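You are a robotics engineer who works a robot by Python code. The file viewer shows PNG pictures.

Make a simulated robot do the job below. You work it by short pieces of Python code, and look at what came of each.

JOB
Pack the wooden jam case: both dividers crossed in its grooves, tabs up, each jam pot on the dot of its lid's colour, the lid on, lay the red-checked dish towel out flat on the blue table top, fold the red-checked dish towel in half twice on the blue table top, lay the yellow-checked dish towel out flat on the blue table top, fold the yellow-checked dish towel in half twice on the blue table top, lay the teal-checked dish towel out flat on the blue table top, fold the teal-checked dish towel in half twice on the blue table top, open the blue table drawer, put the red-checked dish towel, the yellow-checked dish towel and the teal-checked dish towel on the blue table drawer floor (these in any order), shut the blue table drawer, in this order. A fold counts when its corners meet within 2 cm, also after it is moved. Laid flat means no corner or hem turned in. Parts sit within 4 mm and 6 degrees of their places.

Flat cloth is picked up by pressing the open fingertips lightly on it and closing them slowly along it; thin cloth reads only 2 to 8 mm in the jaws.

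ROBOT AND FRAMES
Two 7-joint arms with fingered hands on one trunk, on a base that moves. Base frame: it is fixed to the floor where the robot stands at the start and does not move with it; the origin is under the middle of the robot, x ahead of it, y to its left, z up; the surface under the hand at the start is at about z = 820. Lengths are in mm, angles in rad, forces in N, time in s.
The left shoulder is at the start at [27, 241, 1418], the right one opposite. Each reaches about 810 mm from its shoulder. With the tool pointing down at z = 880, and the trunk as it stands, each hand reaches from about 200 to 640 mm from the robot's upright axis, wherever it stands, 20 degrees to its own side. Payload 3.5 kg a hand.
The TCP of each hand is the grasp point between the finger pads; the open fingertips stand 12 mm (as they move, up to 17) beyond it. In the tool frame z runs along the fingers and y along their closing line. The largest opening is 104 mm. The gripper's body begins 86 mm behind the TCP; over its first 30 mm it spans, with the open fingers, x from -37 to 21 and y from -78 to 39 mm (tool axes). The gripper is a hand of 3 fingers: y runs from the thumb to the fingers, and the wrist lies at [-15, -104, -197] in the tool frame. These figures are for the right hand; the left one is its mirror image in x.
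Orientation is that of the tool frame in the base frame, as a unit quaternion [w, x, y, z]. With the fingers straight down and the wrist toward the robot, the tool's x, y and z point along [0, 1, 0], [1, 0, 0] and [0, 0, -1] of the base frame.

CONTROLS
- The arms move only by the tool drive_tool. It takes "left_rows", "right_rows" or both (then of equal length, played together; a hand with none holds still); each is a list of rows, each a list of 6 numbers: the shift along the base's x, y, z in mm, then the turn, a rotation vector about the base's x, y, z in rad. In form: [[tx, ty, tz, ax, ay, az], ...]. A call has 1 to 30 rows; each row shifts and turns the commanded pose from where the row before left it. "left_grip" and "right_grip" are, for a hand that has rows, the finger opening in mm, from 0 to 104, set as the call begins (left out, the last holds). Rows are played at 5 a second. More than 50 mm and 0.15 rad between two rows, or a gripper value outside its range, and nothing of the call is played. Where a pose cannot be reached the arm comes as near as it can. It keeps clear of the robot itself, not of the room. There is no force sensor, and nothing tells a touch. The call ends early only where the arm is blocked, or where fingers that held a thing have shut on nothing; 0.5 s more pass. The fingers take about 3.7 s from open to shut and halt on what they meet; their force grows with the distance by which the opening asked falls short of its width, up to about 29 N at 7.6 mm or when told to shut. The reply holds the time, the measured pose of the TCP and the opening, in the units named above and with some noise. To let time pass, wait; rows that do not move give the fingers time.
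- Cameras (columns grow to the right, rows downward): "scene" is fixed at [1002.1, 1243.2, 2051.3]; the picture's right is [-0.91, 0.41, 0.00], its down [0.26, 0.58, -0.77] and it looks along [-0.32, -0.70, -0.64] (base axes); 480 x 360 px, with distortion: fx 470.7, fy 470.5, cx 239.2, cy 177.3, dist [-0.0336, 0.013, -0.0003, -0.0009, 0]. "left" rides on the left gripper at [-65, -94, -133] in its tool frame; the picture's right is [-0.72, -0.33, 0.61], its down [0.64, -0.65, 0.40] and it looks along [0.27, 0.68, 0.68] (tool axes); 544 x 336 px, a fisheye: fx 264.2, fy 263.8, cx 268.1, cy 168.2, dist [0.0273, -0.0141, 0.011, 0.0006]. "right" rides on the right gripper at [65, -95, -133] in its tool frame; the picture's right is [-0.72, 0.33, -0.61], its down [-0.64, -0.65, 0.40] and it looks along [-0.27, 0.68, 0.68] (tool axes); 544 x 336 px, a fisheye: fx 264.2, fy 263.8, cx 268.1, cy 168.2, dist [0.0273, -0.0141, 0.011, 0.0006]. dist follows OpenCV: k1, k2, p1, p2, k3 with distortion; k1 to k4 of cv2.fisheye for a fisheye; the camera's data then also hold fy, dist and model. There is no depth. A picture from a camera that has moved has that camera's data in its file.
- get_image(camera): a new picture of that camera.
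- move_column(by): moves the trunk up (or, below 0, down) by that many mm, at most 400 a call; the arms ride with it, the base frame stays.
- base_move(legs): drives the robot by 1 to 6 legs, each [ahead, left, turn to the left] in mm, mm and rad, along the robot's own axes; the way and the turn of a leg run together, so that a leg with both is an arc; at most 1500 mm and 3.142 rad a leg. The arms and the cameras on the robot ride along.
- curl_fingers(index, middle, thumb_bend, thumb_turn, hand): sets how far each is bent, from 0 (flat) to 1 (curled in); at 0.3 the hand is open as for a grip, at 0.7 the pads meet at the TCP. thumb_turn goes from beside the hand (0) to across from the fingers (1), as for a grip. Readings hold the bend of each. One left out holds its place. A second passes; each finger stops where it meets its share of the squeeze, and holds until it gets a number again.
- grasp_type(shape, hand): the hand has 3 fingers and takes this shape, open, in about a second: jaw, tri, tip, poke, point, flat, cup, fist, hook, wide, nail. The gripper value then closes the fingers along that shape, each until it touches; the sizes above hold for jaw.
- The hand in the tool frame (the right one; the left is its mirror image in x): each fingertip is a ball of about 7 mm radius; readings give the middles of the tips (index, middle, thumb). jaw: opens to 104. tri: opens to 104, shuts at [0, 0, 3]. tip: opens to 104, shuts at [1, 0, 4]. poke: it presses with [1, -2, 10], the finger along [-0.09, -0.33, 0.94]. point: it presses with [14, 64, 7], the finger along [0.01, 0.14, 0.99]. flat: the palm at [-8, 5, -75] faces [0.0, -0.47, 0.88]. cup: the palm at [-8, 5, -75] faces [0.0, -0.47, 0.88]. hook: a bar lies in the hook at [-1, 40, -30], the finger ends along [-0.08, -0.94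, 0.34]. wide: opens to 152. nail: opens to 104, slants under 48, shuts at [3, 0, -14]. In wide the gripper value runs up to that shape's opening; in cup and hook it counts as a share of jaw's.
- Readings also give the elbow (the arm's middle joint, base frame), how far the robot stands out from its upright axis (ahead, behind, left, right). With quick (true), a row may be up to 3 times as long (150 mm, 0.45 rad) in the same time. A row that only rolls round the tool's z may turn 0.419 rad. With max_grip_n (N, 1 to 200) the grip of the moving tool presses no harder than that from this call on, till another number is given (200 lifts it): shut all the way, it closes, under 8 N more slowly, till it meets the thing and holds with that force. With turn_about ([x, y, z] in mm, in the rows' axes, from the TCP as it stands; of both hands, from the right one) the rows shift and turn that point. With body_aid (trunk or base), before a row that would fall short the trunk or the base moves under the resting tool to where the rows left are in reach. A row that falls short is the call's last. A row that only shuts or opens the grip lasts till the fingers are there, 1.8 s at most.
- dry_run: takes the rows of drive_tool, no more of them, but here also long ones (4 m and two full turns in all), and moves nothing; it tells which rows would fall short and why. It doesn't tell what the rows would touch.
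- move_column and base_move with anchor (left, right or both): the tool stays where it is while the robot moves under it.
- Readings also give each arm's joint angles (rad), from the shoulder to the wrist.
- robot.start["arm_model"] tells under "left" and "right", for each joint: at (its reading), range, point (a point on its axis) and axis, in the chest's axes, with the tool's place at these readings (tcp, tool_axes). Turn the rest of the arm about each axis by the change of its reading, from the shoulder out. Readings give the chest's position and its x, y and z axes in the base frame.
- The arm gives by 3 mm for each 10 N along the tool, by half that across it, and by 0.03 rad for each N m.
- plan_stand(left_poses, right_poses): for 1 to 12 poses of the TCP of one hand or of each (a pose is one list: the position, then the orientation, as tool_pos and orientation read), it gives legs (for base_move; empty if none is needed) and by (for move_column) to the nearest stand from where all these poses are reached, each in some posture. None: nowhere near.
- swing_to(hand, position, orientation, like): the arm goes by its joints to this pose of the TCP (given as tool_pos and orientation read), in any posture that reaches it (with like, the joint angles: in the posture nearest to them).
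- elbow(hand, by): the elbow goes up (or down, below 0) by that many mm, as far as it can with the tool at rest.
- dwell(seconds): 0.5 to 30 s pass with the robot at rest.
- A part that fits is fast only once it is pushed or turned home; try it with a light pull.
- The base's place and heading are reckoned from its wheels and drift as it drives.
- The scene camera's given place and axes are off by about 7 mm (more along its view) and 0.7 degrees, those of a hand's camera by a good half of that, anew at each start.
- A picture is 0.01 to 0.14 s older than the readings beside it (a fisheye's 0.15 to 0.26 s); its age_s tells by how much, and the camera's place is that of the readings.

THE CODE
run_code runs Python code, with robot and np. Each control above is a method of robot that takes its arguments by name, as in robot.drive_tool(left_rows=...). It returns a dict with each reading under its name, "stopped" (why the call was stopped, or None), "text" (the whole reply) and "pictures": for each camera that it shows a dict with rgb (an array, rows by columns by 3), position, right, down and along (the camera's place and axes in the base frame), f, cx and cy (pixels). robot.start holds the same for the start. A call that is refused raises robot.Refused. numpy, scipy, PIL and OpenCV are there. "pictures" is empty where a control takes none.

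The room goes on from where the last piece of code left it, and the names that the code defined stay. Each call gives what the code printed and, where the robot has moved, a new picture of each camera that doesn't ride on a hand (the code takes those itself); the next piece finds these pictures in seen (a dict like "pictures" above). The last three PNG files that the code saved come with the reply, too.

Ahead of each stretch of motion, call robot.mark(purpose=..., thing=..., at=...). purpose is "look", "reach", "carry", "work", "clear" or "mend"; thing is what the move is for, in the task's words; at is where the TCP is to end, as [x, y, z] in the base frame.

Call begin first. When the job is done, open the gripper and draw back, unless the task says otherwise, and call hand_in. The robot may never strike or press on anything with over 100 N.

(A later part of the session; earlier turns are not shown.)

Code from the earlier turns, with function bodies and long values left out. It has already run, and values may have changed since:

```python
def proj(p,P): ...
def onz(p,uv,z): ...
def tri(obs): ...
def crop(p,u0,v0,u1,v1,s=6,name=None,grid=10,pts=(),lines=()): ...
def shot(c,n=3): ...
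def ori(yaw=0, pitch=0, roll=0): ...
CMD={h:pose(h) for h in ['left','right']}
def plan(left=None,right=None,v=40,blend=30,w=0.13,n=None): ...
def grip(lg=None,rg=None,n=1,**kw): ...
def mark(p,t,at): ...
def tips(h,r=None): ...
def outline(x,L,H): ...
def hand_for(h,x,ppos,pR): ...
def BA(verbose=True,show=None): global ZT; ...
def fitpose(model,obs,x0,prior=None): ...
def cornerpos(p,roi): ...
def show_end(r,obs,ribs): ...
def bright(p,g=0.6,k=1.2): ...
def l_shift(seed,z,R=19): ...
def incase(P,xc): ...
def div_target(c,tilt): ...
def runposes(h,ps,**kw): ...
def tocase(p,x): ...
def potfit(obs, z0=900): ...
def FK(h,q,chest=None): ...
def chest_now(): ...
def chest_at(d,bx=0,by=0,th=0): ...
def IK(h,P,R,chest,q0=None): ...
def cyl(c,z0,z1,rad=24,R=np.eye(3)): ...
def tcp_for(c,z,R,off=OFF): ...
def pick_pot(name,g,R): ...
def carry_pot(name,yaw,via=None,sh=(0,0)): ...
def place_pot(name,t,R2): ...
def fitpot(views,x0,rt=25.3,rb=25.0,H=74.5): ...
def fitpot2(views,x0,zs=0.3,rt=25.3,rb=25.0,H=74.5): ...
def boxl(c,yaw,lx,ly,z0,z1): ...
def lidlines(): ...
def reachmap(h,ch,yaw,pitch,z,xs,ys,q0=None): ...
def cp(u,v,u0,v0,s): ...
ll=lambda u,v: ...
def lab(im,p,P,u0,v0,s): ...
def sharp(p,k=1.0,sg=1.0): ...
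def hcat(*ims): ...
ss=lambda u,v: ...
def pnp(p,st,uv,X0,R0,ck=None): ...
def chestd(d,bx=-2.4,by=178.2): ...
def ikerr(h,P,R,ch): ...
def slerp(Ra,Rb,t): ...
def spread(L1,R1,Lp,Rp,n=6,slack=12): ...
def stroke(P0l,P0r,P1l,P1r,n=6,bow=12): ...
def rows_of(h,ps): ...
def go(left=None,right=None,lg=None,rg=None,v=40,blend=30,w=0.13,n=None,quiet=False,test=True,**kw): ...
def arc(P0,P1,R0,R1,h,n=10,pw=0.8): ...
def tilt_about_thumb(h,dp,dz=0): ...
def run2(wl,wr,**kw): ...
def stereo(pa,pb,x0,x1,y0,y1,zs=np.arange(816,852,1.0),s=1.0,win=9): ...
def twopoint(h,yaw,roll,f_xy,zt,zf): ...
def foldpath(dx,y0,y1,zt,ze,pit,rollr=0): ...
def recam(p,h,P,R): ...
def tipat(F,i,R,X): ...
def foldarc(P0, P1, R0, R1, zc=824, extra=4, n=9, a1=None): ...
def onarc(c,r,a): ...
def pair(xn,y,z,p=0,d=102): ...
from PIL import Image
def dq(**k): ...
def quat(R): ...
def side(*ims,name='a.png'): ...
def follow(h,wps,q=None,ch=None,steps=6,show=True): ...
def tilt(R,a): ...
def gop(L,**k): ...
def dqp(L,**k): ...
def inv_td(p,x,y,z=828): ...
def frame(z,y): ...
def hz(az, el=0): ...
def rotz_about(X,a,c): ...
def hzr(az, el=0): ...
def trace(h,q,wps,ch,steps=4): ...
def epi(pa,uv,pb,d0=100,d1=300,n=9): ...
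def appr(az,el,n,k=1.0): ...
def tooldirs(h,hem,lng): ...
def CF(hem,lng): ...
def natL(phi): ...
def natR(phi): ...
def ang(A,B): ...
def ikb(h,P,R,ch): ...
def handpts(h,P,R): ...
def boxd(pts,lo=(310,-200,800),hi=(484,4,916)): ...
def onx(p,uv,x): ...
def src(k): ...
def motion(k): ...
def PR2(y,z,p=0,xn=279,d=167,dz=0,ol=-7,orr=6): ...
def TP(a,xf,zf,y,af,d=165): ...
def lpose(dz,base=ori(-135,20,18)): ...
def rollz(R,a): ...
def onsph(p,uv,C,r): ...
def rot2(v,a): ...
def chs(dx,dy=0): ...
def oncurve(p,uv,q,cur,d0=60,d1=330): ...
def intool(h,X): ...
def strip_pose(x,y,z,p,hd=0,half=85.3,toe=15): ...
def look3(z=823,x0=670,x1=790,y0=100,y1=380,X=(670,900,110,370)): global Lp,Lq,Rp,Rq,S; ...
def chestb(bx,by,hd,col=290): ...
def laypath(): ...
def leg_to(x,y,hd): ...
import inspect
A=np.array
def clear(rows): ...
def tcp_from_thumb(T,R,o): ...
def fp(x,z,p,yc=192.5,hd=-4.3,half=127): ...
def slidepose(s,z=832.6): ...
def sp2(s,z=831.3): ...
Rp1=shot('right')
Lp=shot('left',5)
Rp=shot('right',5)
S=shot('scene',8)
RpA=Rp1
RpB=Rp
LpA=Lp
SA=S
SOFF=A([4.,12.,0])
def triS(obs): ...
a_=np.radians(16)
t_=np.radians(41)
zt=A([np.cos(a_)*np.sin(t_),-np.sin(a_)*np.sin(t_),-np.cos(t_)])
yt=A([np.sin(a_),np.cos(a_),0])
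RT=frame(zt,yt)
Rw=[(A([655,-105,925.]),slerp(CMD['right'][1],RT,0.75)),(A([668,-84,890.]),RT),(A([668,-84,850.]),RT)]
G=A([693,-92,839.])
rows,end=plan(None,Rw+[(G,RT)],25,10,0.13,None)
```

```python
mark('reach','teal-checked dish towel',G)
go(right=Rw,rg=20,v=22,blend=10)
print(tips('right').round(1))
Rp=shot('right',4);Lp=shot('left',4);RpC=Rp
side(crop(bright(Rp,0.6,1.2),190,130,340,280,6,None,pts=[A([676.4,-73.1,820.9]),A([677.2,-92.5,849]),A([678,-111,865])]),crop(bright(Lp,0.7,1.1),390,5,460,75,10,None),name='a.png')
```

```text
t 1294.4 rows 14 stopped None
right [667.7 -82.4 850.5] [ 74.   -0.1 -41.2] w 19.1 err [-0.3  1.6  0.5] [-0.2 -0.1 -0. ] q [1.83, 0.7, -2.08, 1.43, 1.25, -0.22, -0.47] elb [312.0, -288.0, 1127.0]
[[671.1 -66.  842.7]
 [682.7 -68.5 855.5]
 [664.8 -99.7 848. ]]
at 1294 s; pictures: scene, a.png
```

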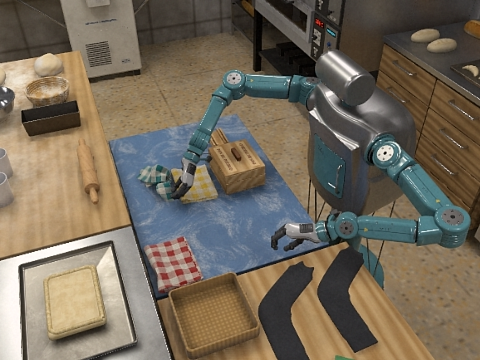

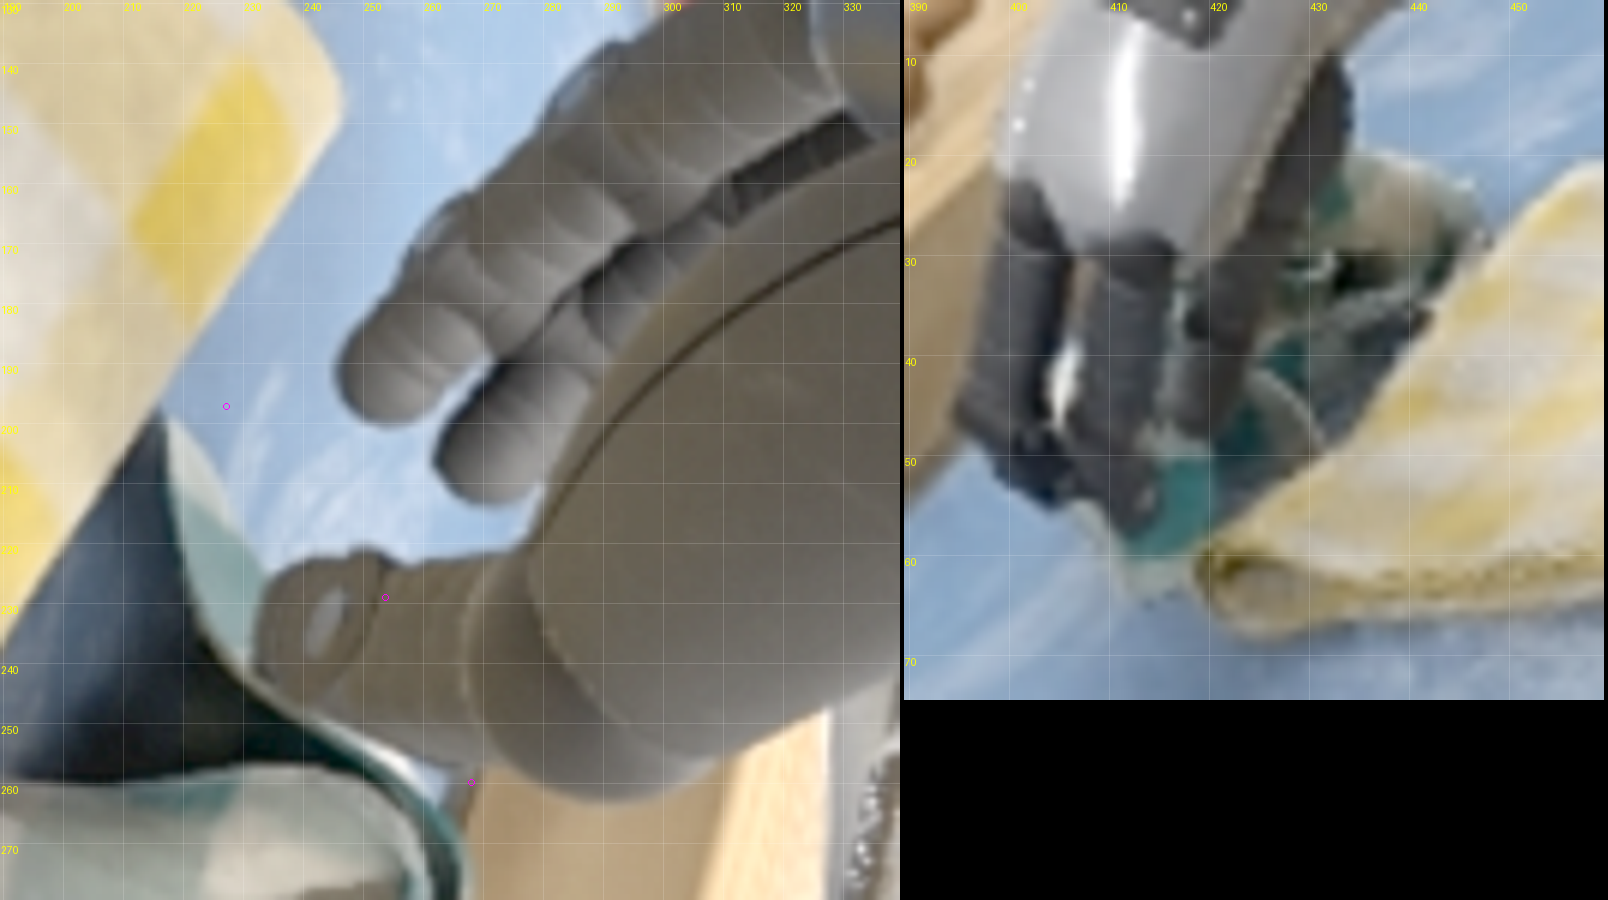

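```python
Rp=shot('right',6);Lp=shot('left',6);S=shot('scene',8)
print('tip',onz(Rp,(216.5,198),821).round(1),'hem',onz(Rp,(226,213),821).round(1))
for uv in ((218,212),(221,230),(230,243),(243,250),(258,258),(267,272)):
    print(uv,[np.round(X).astype(int).tolist() for X in epi(Rp,uv,None,160,190,4)])
print('inner',[np.round(X).astype(int).tolist() for X in epi(Rp,(240,257),None,160,190,4)],[np.round(X).astype(int).tolist() for X in epi(Rp,(200,260),None,160,190,4)])
side(crop(bright(Rp,0.45,1.2),170,180,300,310,6,None),crop(bright(Lp,0.7,1.1),400,30,440,70,18,None),name='a.png')
side(crop(SA,150,170,195,210,16,None),crop(S,150,170,195,210,16,None),name='b.png')
```

```text
tip [661.9 -81.  821. ] hem [683.4 -83.3 821. ]
(218, 212) [[644, -97, 836], [652, -94, 832], [661, -91, 827], [669, -89, 822]]
(221, 230) [[648, -106, 840], [657, -104, 836], [666, -102, 831], [675, -99, 827]]
(230, 243) [[653, -111, 847], [662, -109, 843], [671, -108, 838], [680, -106, 834]]
(243, 250) [[656, -113, 854], [666, -111, 851], [675, -109, 847], [684, -107, 844]]
(258, 258) [[660, -114, 864], [669, -113, 861], [679, -111, 858], [688, -110, 855]]
(267, 272) [[663, -121, 871], [673, -120, 868], [682, -118, 865], [692, -117, 863]]
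inner [[657, -117, 854], [666, -116, 850], [675, -114, 847], [685, -113, 843]] [[649, -127, 834], [657, -126, 829], [666, -125, 824], [675, -124, 819]]
at 1294 s; pictures: a.png, b.png
```

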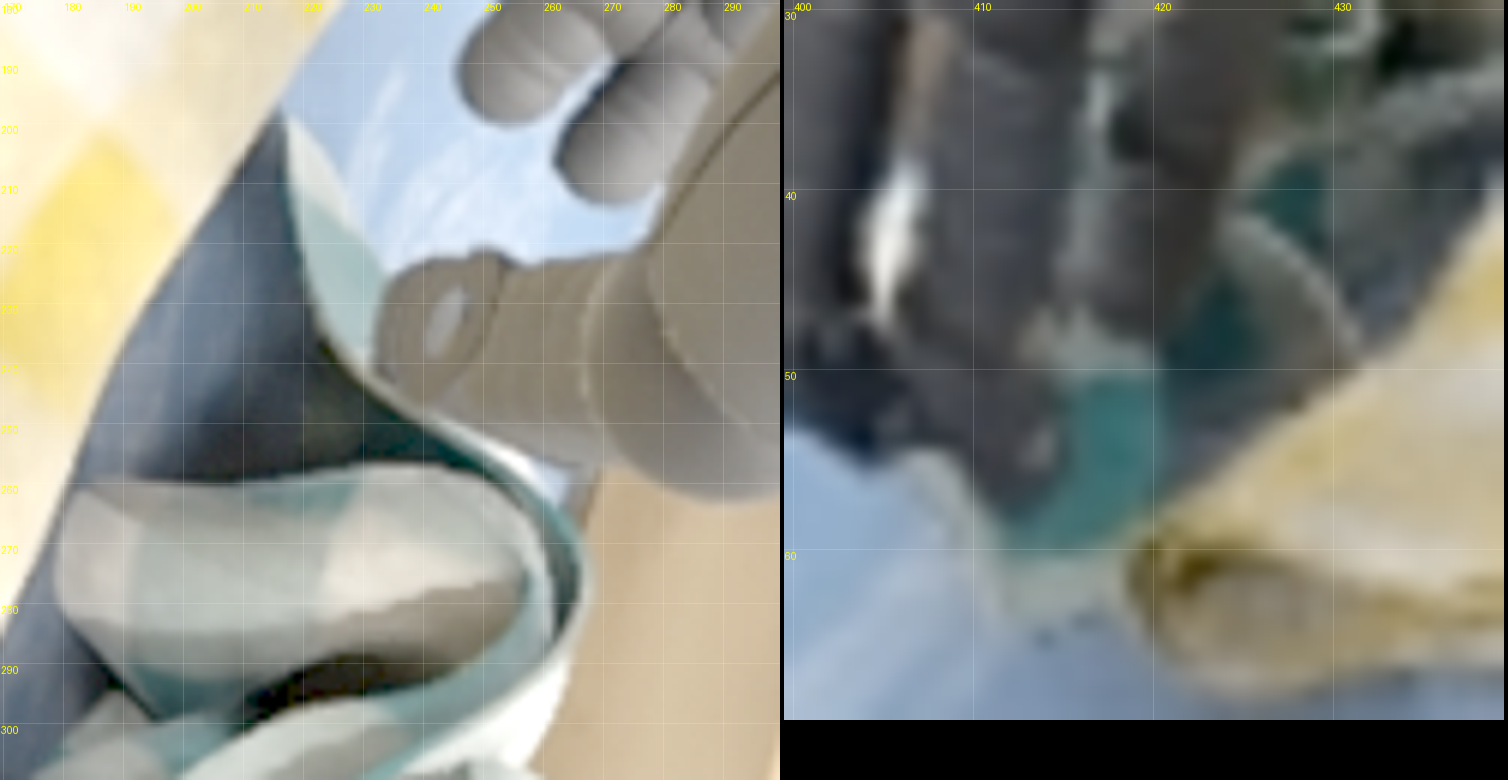

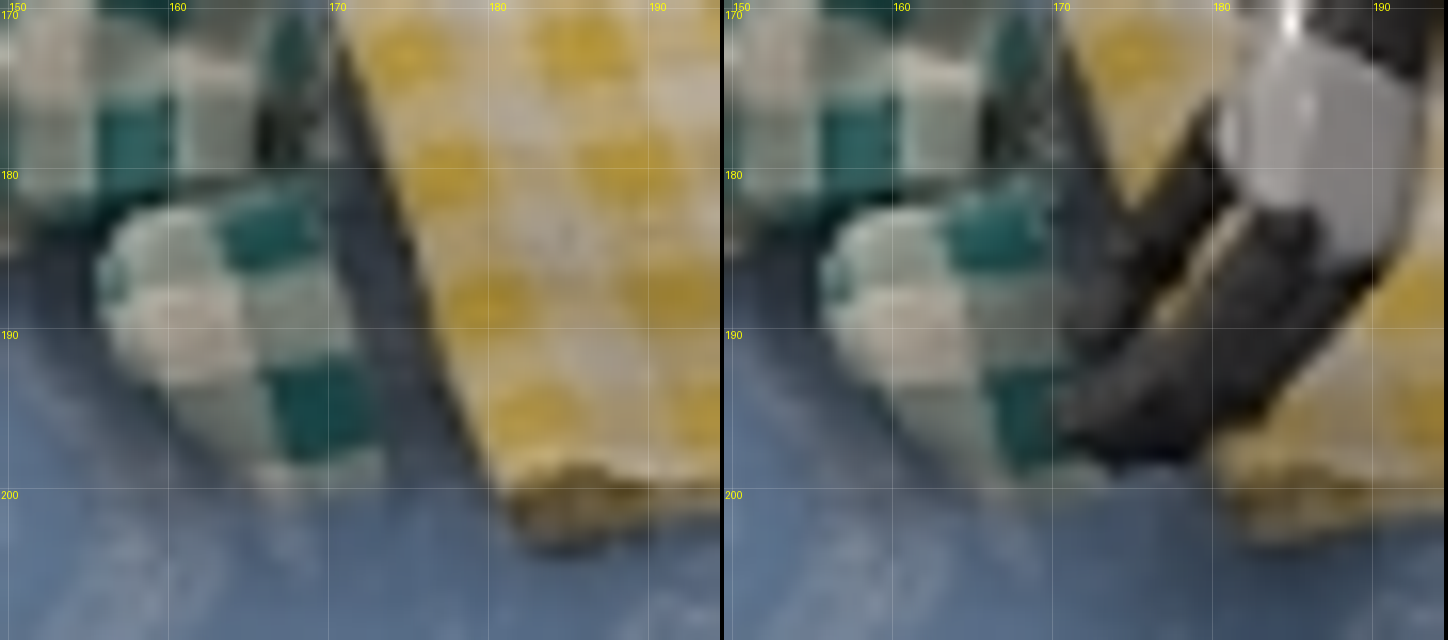

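```python
RT2=frame(A([np.cos(a_)*np.sin(np.radians(36)),-np.sin(a_)*np.sin(np.radians(36)),-np.cos(np.radians(36))]),yt)
P1=A([654,-84,858.])
print(boxd(handpts('right',P1,RT2),hi=(477,4,916)),boxd(handpts('right',A([655,-87,840.]),RT2),hi=(477,4,916)),(A([655,-87,840.])+RT2@A([65,-95,-133])).round())
mark('mend','teal-checked dish towel',P1)
go(right=[(A([664,-83,858.]),slerp(RT,RT2,0.6)),(P1,RT2)],v=7,blend=4)
print(tips('right').round(1))
Rp=shot('right',4);Lp=shot('left',4);RpD=Rp
side(crop(bright(Rp,0.5,1.2),190,160,320,300,6,None,pts=[A([676.4,-73.1,820.9]),A([677.2,-92.5,849]),A([678,-111,865])]),crop(bright(Lp,0.7,1.1),400,25,445,70,16,None),name='a.png')
```

```text
5.676462226360627 6.676462226360627 [ 503. -142.  909.]
t 1295.7 rows 5 stopped None
right [654.  -82.9 858.2] [ 73.9  -0.1 -36.1] w 19.1 err [0.  1.1 0.2] [-0.1 -0.1 -0.1] q [1.86, 0.73, -2.05, 1.45, 1.55, -0.3, -0.7] elb [308.0, -294.0, 1134.0]
[[ 656.8  -66.3  850.6]
 [ 669.4  -69.1  862.3]
 [ 650.8 -100.1  855.5]]
at 1296 s; pictures: scene, a.png
```

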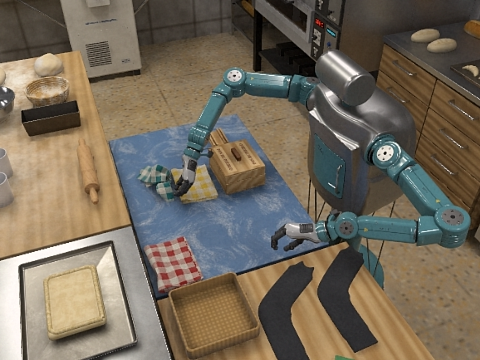

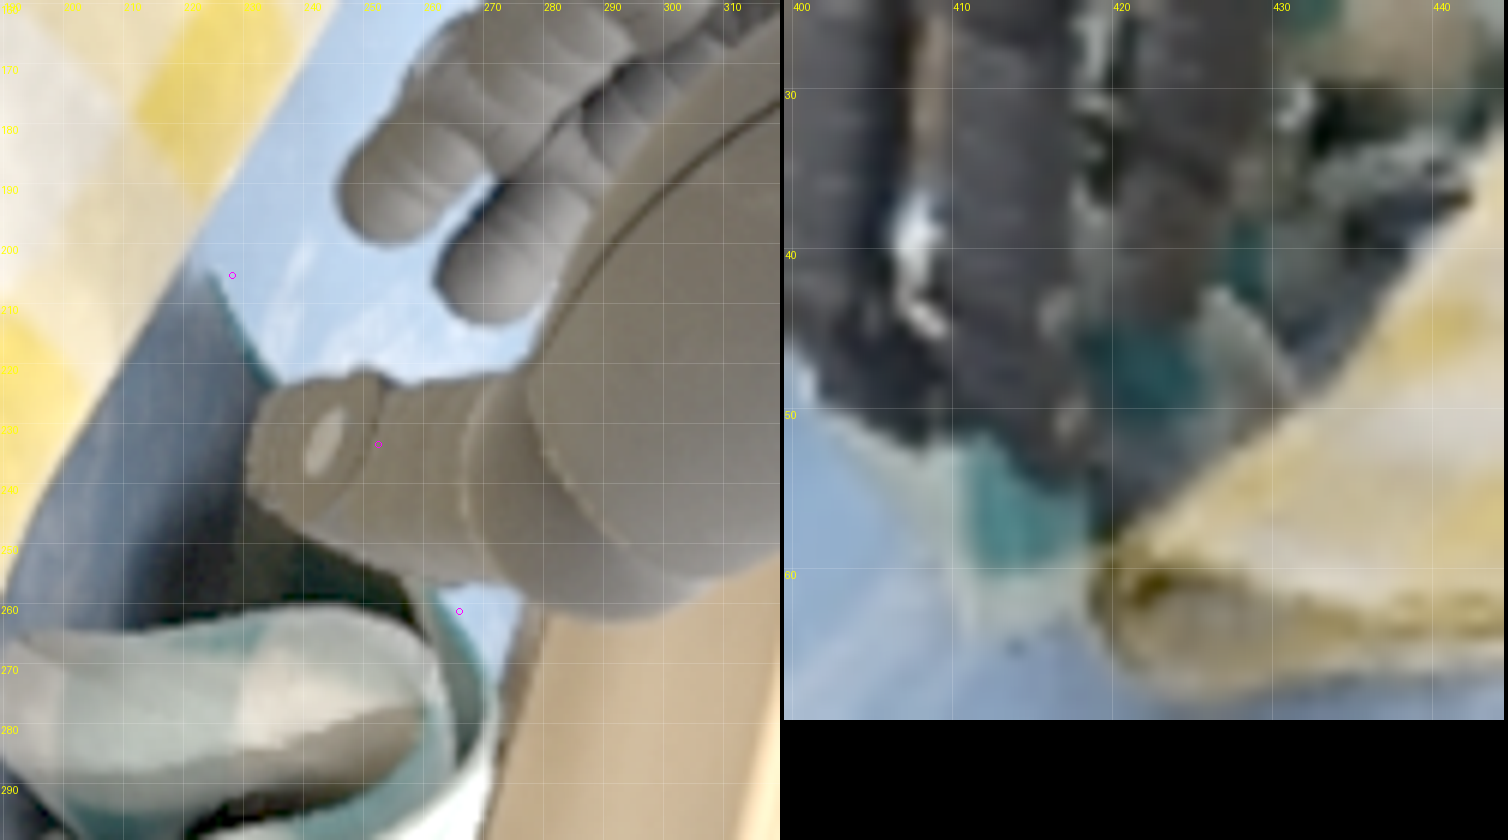

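```python
X,e=tri([(RpA,(236,55.5)),(RpB,(151,135)),(RpD,(224,204.5))]); print(X.round(1),np.round(e,1).ravel(),onz(RpD,(224,204.5),821).round(1))
for uv in ((235,224),(257,256),(228,246),(232,243),(240,260),(215,263)):
    print(uv,[np.round(X).astype(int).tolist() for X in epi(RpD,uv,None,175,215,5)])
for T in ((660,-104,837),(672,-105,835),(686,-106,834)):
    print(T,np.round(proj(RpD,A(T,float))),np.round(proj(RpA,A(T,float))),np.round(proj(RpB,A(T,float))))
```

```text
[679.9 -71.5 816.3] [-1.   1.   0.   0.   1.8  0.4] [669.9 -75.4 821. ]
(235, 224) [[649, -96, 848], [657, -94, 844], [665, -91, 839], [674, -89, 834], [682, -86, 829]]
(257, 256) [[660, -112, 865], [669, -110, 861], [679, -108, 857], [688, -107, 853], [697, -105, 849]]
(228, 246) [[652, -111, 847], [660, -109, 842], [669, -108, 837], [677, -106, 832], [686, -104, 827]]
(232, 243) [[652, -108, 849], [661, -107, 844], [669, -105, 839], [678, -103, 834], [686, -101, 830]]
(240, 260) [[657, -117, 855], [666, -116, 851], [675, -115, 847], [684, -113, 842], [693, -112, 838]]
(215, 263) [[651, -124, 842], [659, -123, 837], [668, -122, 832], [676, -121, 827], [685, -120, 822]]
(660, -104, 837) [224. 237.] [253.  70.] [164. 155.]
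(672, -105, 835) [229. 243.] [259.  70.] [171. 151.]
(686, -106, 834) [235. 250.] [267.  70.] [179. 147.]
at 1296 s; pictures: none, as the robot has not moved
```

```python
Rw=[(A([657,-87,845.]),RT2),(A([663,-88,839.5]),RT2),(A([675,-88,837.5]),slerp(RT2,RT,0.5)),(A([689,-88.5,836.]),RT)]
print(dq(right=Rw,v=7))
mark('reach','teal-checked dish towel',Rw[-1][0])
go(right=Rw,v=6,blend=3)
print(tips('right').round(1))
Rp=shot('right',4);Lp=shot('left',4);S=shot('scene',6)
side(crop(bright(Rp,0.5,1.2),190,160,320,300,6,None),crop(bright(Lp,0.7,1.1),390,25,440,70,16,None),name='a.png')
crop(S,145,165,195,210,16,'b.png')
```

```text
every row is in reach
t 1298.1 rows 10 stopped None
right [688.7 -87.5 836.3] [ 74.   -0.1 -40.9] w 19.1 err [-0.3  1.   0.3] [-0.   0.1  0. ] q [1.74, 0.65, -1.99, 1.27, 1.6, -0.22, -0.86] elb [320.0, -276.0, 1107.0]
[[ 692.1  -71.1  828.6]
 [ 703.7  -73.6  841.3]
 [ 685.8 -104.8  833.8]]
at 1298 s; pictures: scene, a.png, b.png
```

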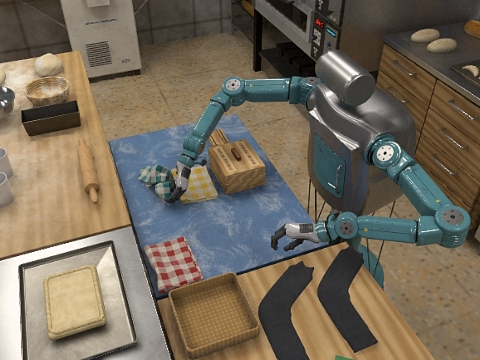

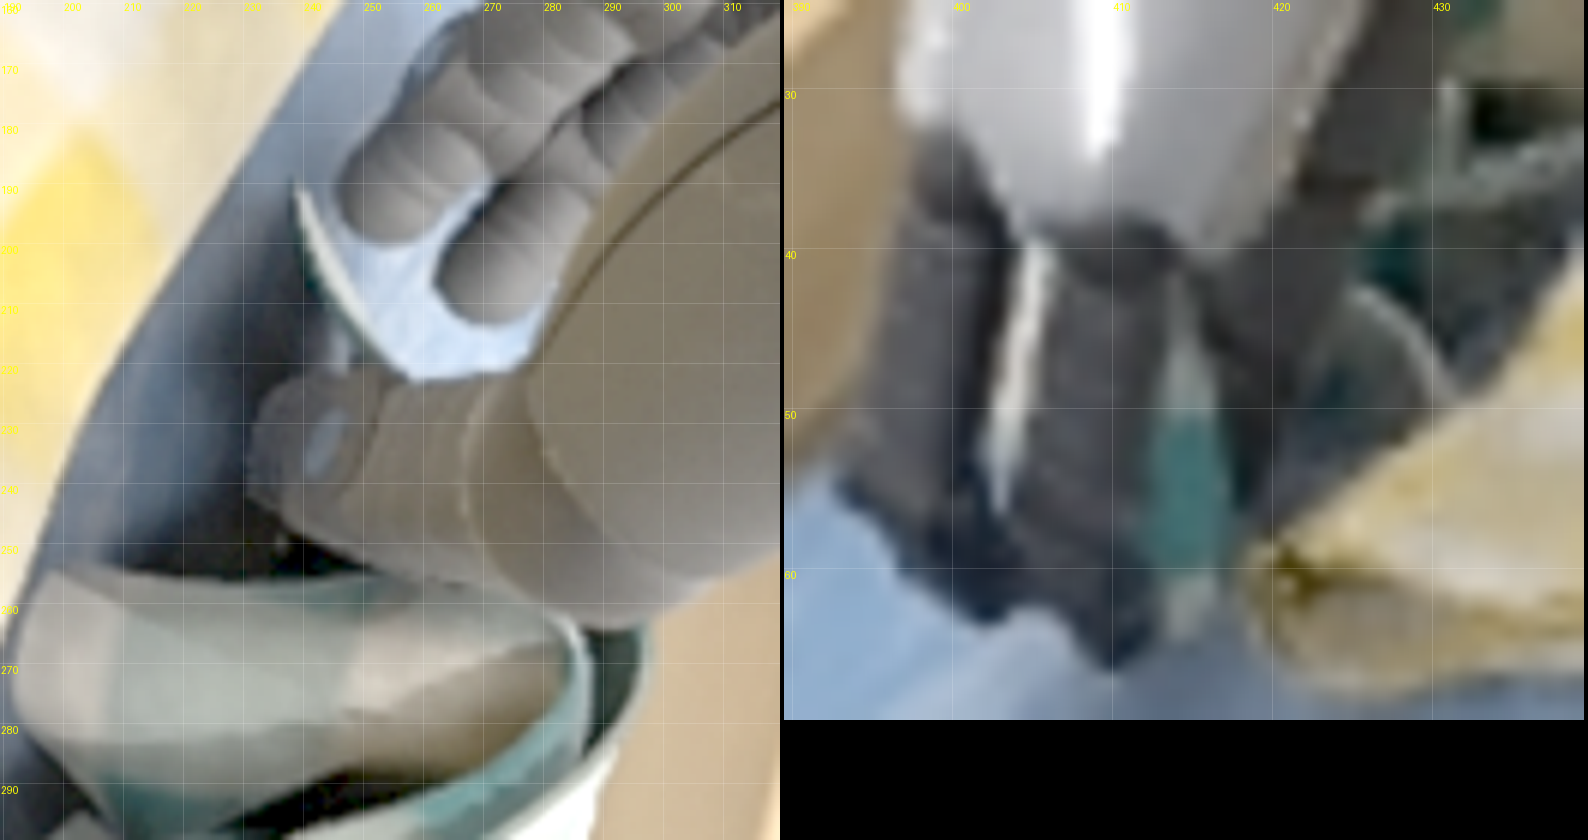

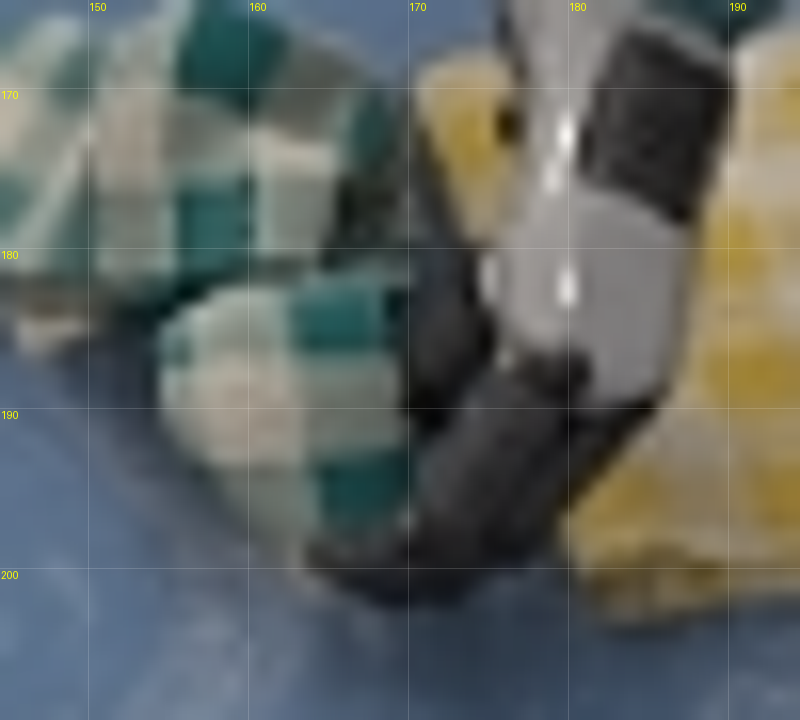

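```python
X,e=tri([(Rp,(238.5,189)),(Lp,(416,64))]); print('tip',X.round(1),np.round(e,1).ravel(),intool('right',X))
cur=np.array([(238.5,189),(240,202),(243,210),(249,219),(256,224)])
for uv in ((417.3,60.5),(417.5,55),(417,50)):
    X,d=oncurve(Lp,uv,Rp,cur,400,700); print(uv,X,d,intool('right',X))
print([intool('right',t) for t in tips('right')], [np.round(proj(Lp,t),1) for t in tips('right')])
```

```text
tip [684.8 -75.5 819.3] [-0.2 -0.1 -0.  -0. ] [16.5 10.5  8.2]
(417.3, 60.5) [681.3 -82.2 823.8] 0.3 [14.7  3.1  3.8]
(417.5, 55) [680.9 -93.5 832.1] 0.1 [ 7.2 -7.9 -0.6]
(417, 50) [679.2 -99.5 841.8] 0.2 [  0.8 -14.2  -8. ]
[array([ 6. , 16.7,  5. ]), array([-11.3,  17.5,   3.2]), array([  0.2, -17.4,   3.2])] [array([410.8,  62.1]), array([404.6,  58. ]), array([417.2,  52.6])]
at 1298 s; pictures: none, as the robot has not moved
```

```python
RT3=frame(A([np.cos(a_)*np.sin(np.radians(51)),-np.sin(a_)*np.sin(np.radians(51)),-np.cos(np.radians(51))]),yt)
G=A([700.5,-94,834.3])
print(boxd(handpts('right',G,RT3),hi=(477,4,916)),(G+RT3@A([65,-95,-133])).round(),(G+RT3@A([-15,-104,-197])).round(),dq(right=[(G,RT3)],v=5)); follow('right',[(G,RT3)])
go(right=[(A([692,-91.5,834.5]),slerp(RT,RT3,0.7)),(G,RT3)],v=5,w=0.05,blend=2)
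print(tips('right').round(1))
Rp=shot('right',4);Lp=shot('left',4);S=shot('scene',6)
side(crop(bright(Rp,0.5,1.2),190,160,320,300,6,None),crop(bright(Lp,0.7,1.1),390,25,440,70,16,None),name='a.png')
crop(S,145,165,195,210,16,'b.png')
```

```text
30.482863160263896 [ 536. -146.  867.] [ 534. -154.  970.] every row is in reach
   [700.5 -94.  834.3] [ 1.53  0.71 -1.71  1.31  0.91 -0.23 -0.5 ] 0.0 [ 305. -287. 1064.]
t 1299.6 rows 6 stopped None
right [699.9 -93.1 834.7] [ 73.9   0.2 -50.9] w 19.9 err [-0.6  0.9  0.4] [ 0.2  0.  -0.1] q [1.55, 0.7, -1.75, 1.31, 0.87, -0.22, -0.43] elb [307.0, -286.0, 1068.0]
[[ 704.3  -77.4  827.9]
 [ 714.   -79.   841.5]
 [ 697.3 -110.5  832.5]]
at 1300 s; pictures: scene, a.png, b.png
```

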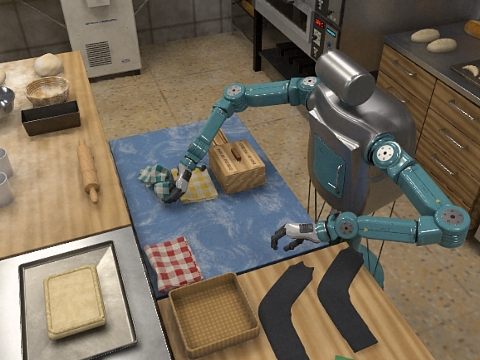

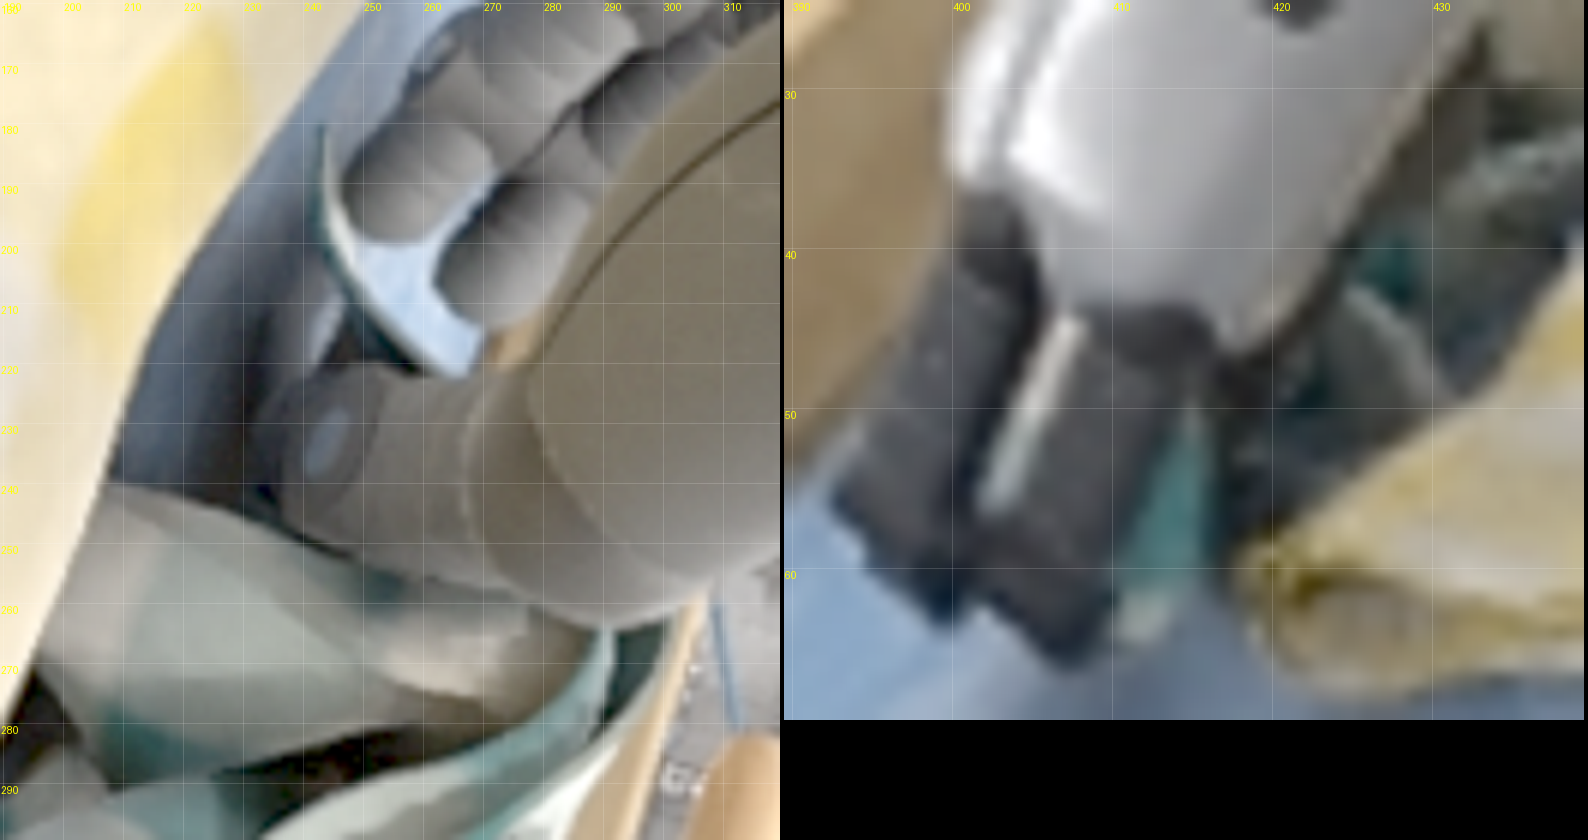

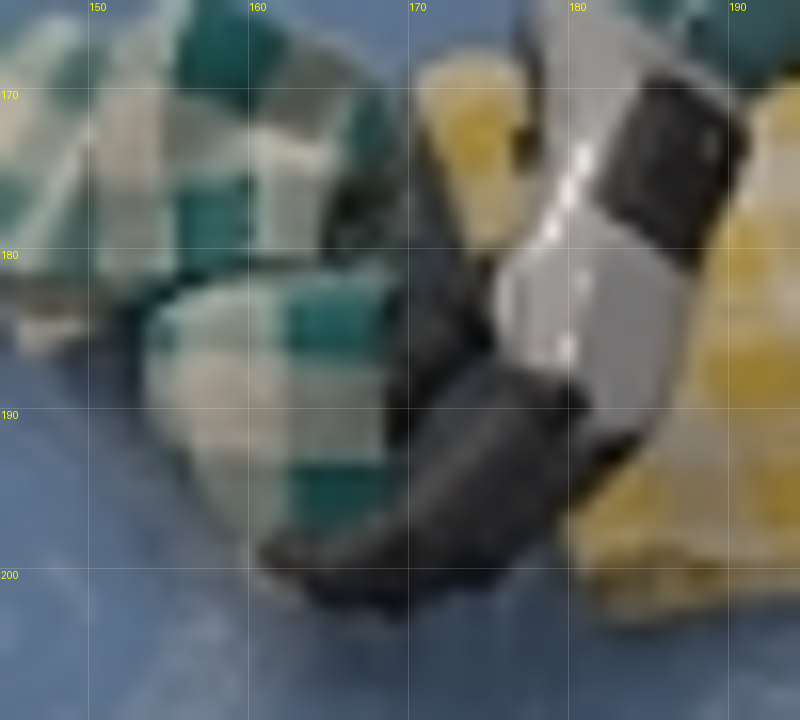

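```python
X,e=tri([(Rp,(243,180)),(Lp,(413,64.3))]); print('tip',X.round(1),np.round(e,1).ravel(),intool('right',X))
cur=np.array([(243,180),(243,194),(245,204),(250,211),(256,217),(262,222)])
for uv in ((415.3,60.5),(416,55),(416,50)):
    X,d=oncurve(Lp,uv,Rp,cur,400,700); print(uv,X,d,intool('right',X))
```

```text
tip [693.6 -76.8 819.4] [0.5 0.3 0.1 0.1] [18.6 13.9  1.5]
(415.3, 60.5) [689.2 -86.3 823.5] 0.0 [16.4  3.5 -2.4]
(416, 55) [687.2 -97.3 831.7] 0.2 [ 9.3 -7.6 -6.7]
(416, 50) [ 683.9 -103.   841.3] 0.3 [  2.8 -13.9 -14. ]
at 1300 s; pictures: none, as the robot has not moved
```

```python
mark('reach','teal-checked dish towel',[703,-96,835])
go(right=[(A([703.5,-96,835.]),RT3)],rg=0,n=5,max_grip_n=17)
grip(rg=0,n=1)
Rp=shot('right',2);R1_=Rp
print(tips('right').round(1))
mark('carry','teal-checked dish towel',[715,-50,900])
go(right=[(A([708,-85,860.]),RT3),(A([720,-50,905.]),RT)],v=11,blend=10)
Rp=shot('right',3);Lp=shot('left',3);S=shot('scene',4)
side(crop(bright(R1_,0.5,1.2),190,160,320,300,6,None),crop(bright(Rp,0.6,1.2),190,160,320,300,6,None),name='a.png')
side(crop(S,125,150,215,220,9,None),crop(bright(Lp,0.7,1.1),360,0,450,80,8,None),name='b.png')
```

```text
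t 1302.3 rows 5 stopped None
right [703.1 -94.7 835.5] [ 73.9   0.2 -50.9] w 0.0 err [-0.4  1.3  0.5] [ 0.2  0.  -0.1] q [1.57, 0.7, -1.78, 1.3, 0.9, -0.21, -0.45] elb [309.0, -285.0, 1071.0]
t 1303.0 stopped None [('right', 0.0, [702.9, -94.6, 835.3])]
[[ 702.   -95.2  830.5]
 [ 713.3  -96.1  841.4]
 [ 705.4 -104.7  834.2]]
t 1305.5 rows 10 stopped None
right [720.1 -48.4 905.6] [ 74.    0.1 -41.2] w 0.0 err [0.1 1.6 0.6] [ 0.1 -0.3 -0. ] q [1.85, 0.53, -1.96, 1.17, 1.74, -0.35, -0.92] elb [339.0, -243.0, 1137.0]
at 1306 s; pictures: scene, a.png, b.png
```

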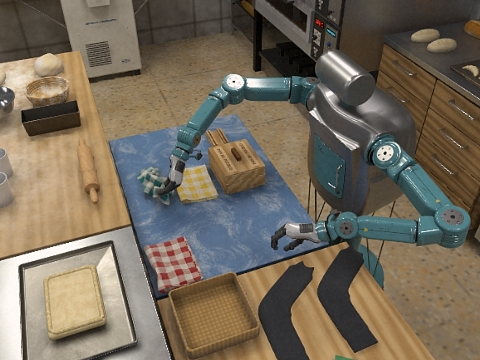

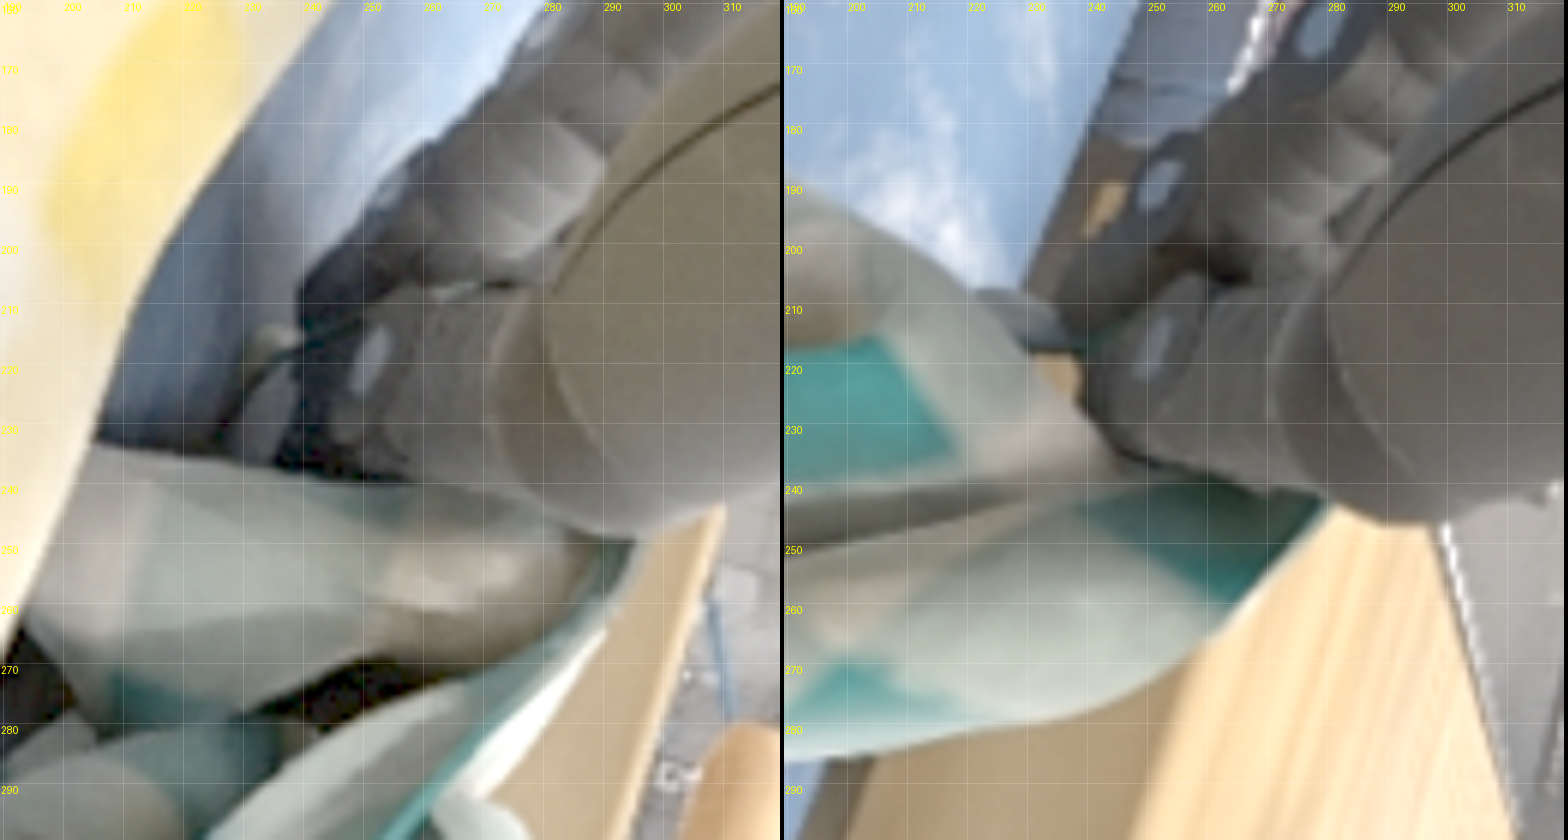

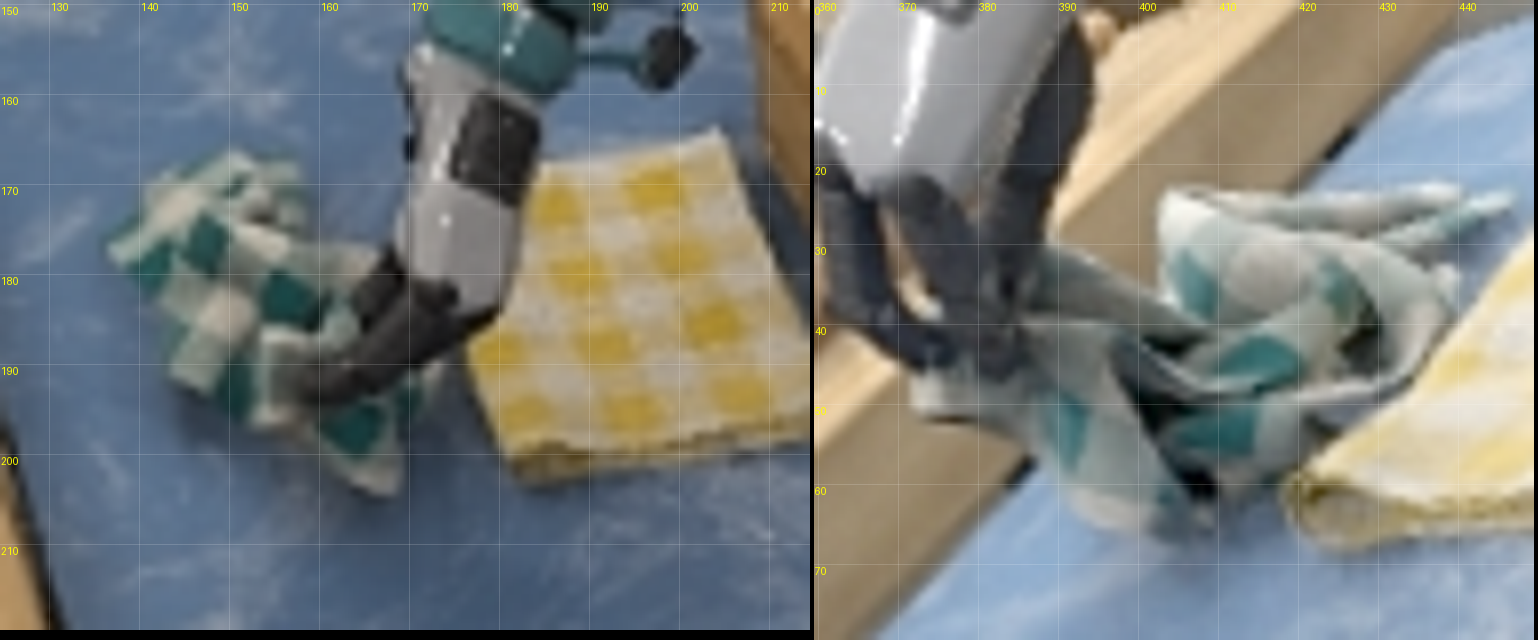

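```python
Rw=[(A([735,-40,1000.]),ori(40,25,-20)),(A([738,-25,1130.]),ori(5,45,10)),(A([738,-10,1270.]),hzr(30,-32)),(A([725,10,1375.]),hzr(48,-18)),(A([640,110,1385.]),hzr(62,-12)),(A([550,190,1375.]),hzr(72,-10))]
print([round(ang(a[1],b[1])) for a,b in zip([CMD['right']]+Rw[:-1],Rw)])
print(dq(right=Rw,v=40)); follow('right',Rw)
```

```text
[43, 36, 75, 23, 15, 10]
every row is in reach
   [ 735.  -40. 1000.] [ 1.95  0.58 -1.89  1.27  1.11 -0.37  0.4 ] 0.0 [ 329. -256. 1166.]
   [ 738.  -25. 1130.] [ 1.8   0.64 -1.41  1.44  0.49 -0.66  1.2 ] 0.0 [ 324. -270. 1139.]
   [ 738.  -10. 1270.] [ 2.01  0.23 -1.07  1.01  0.58 -1.41  2.01] 0.0 [ 353. -157. 1209.]
   [ 725.   10. 1375.] [ 2.07  0.26 -0.89  0.93  0.78 -1.13  1.78] 0.0 [ 344. -169. 1231.]
   [ 640.  110. 1385.] [ 1.98  0.27 -0.83  1.32  0.83 -1.17  1.95] 0.0 [ 350. -174. 1207.]
   [ 550.  190. 1375.] [ 1.94  0.22 -0.82  1.59  0.82 -1.24  2.13] 0.0 [ 356. -159. 1196.]
at 1306 s; pictures: scene
```

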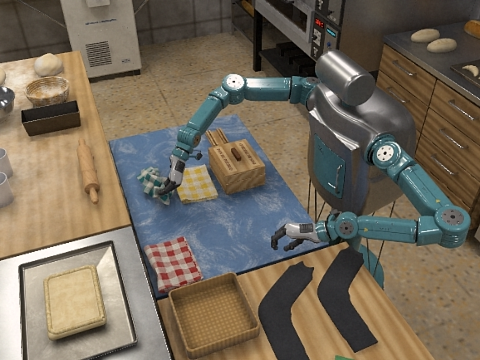

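```python
mark('carry','teal-checked dish towel',[550,190,1375])
go(right=Rw[:4],v=24,w=0.11,blend=25)
Lp=shot('left',1);Rp=shot('right',2);S=shot('scene',1)
side(Image.fromarray(bright(Lp,0.8,1.1)['rgb']),Image.fromarray(Rp['rgb']),name='b.png')
side(crop(S,100,30,230,230,5,None),crop(bright(Rp,0.6,1.2),170,160,320,330,6,None),name='a.png')
```

```text
t 1313.0 rows 31 stopped None
right [ 724.6   10.6 1375.7] [-42.    0.2  71.9] w 0.0 err [-0.4  0.6  0.7] [-0.1 -0.1  0. ] q [2.07, 0.26, -0.88, 0.94, 0.78, -1.13, 1.77] elb [344.0, -169.0, 1231.0]
at 1314 s; pictures: scene, b.png, a.png
```

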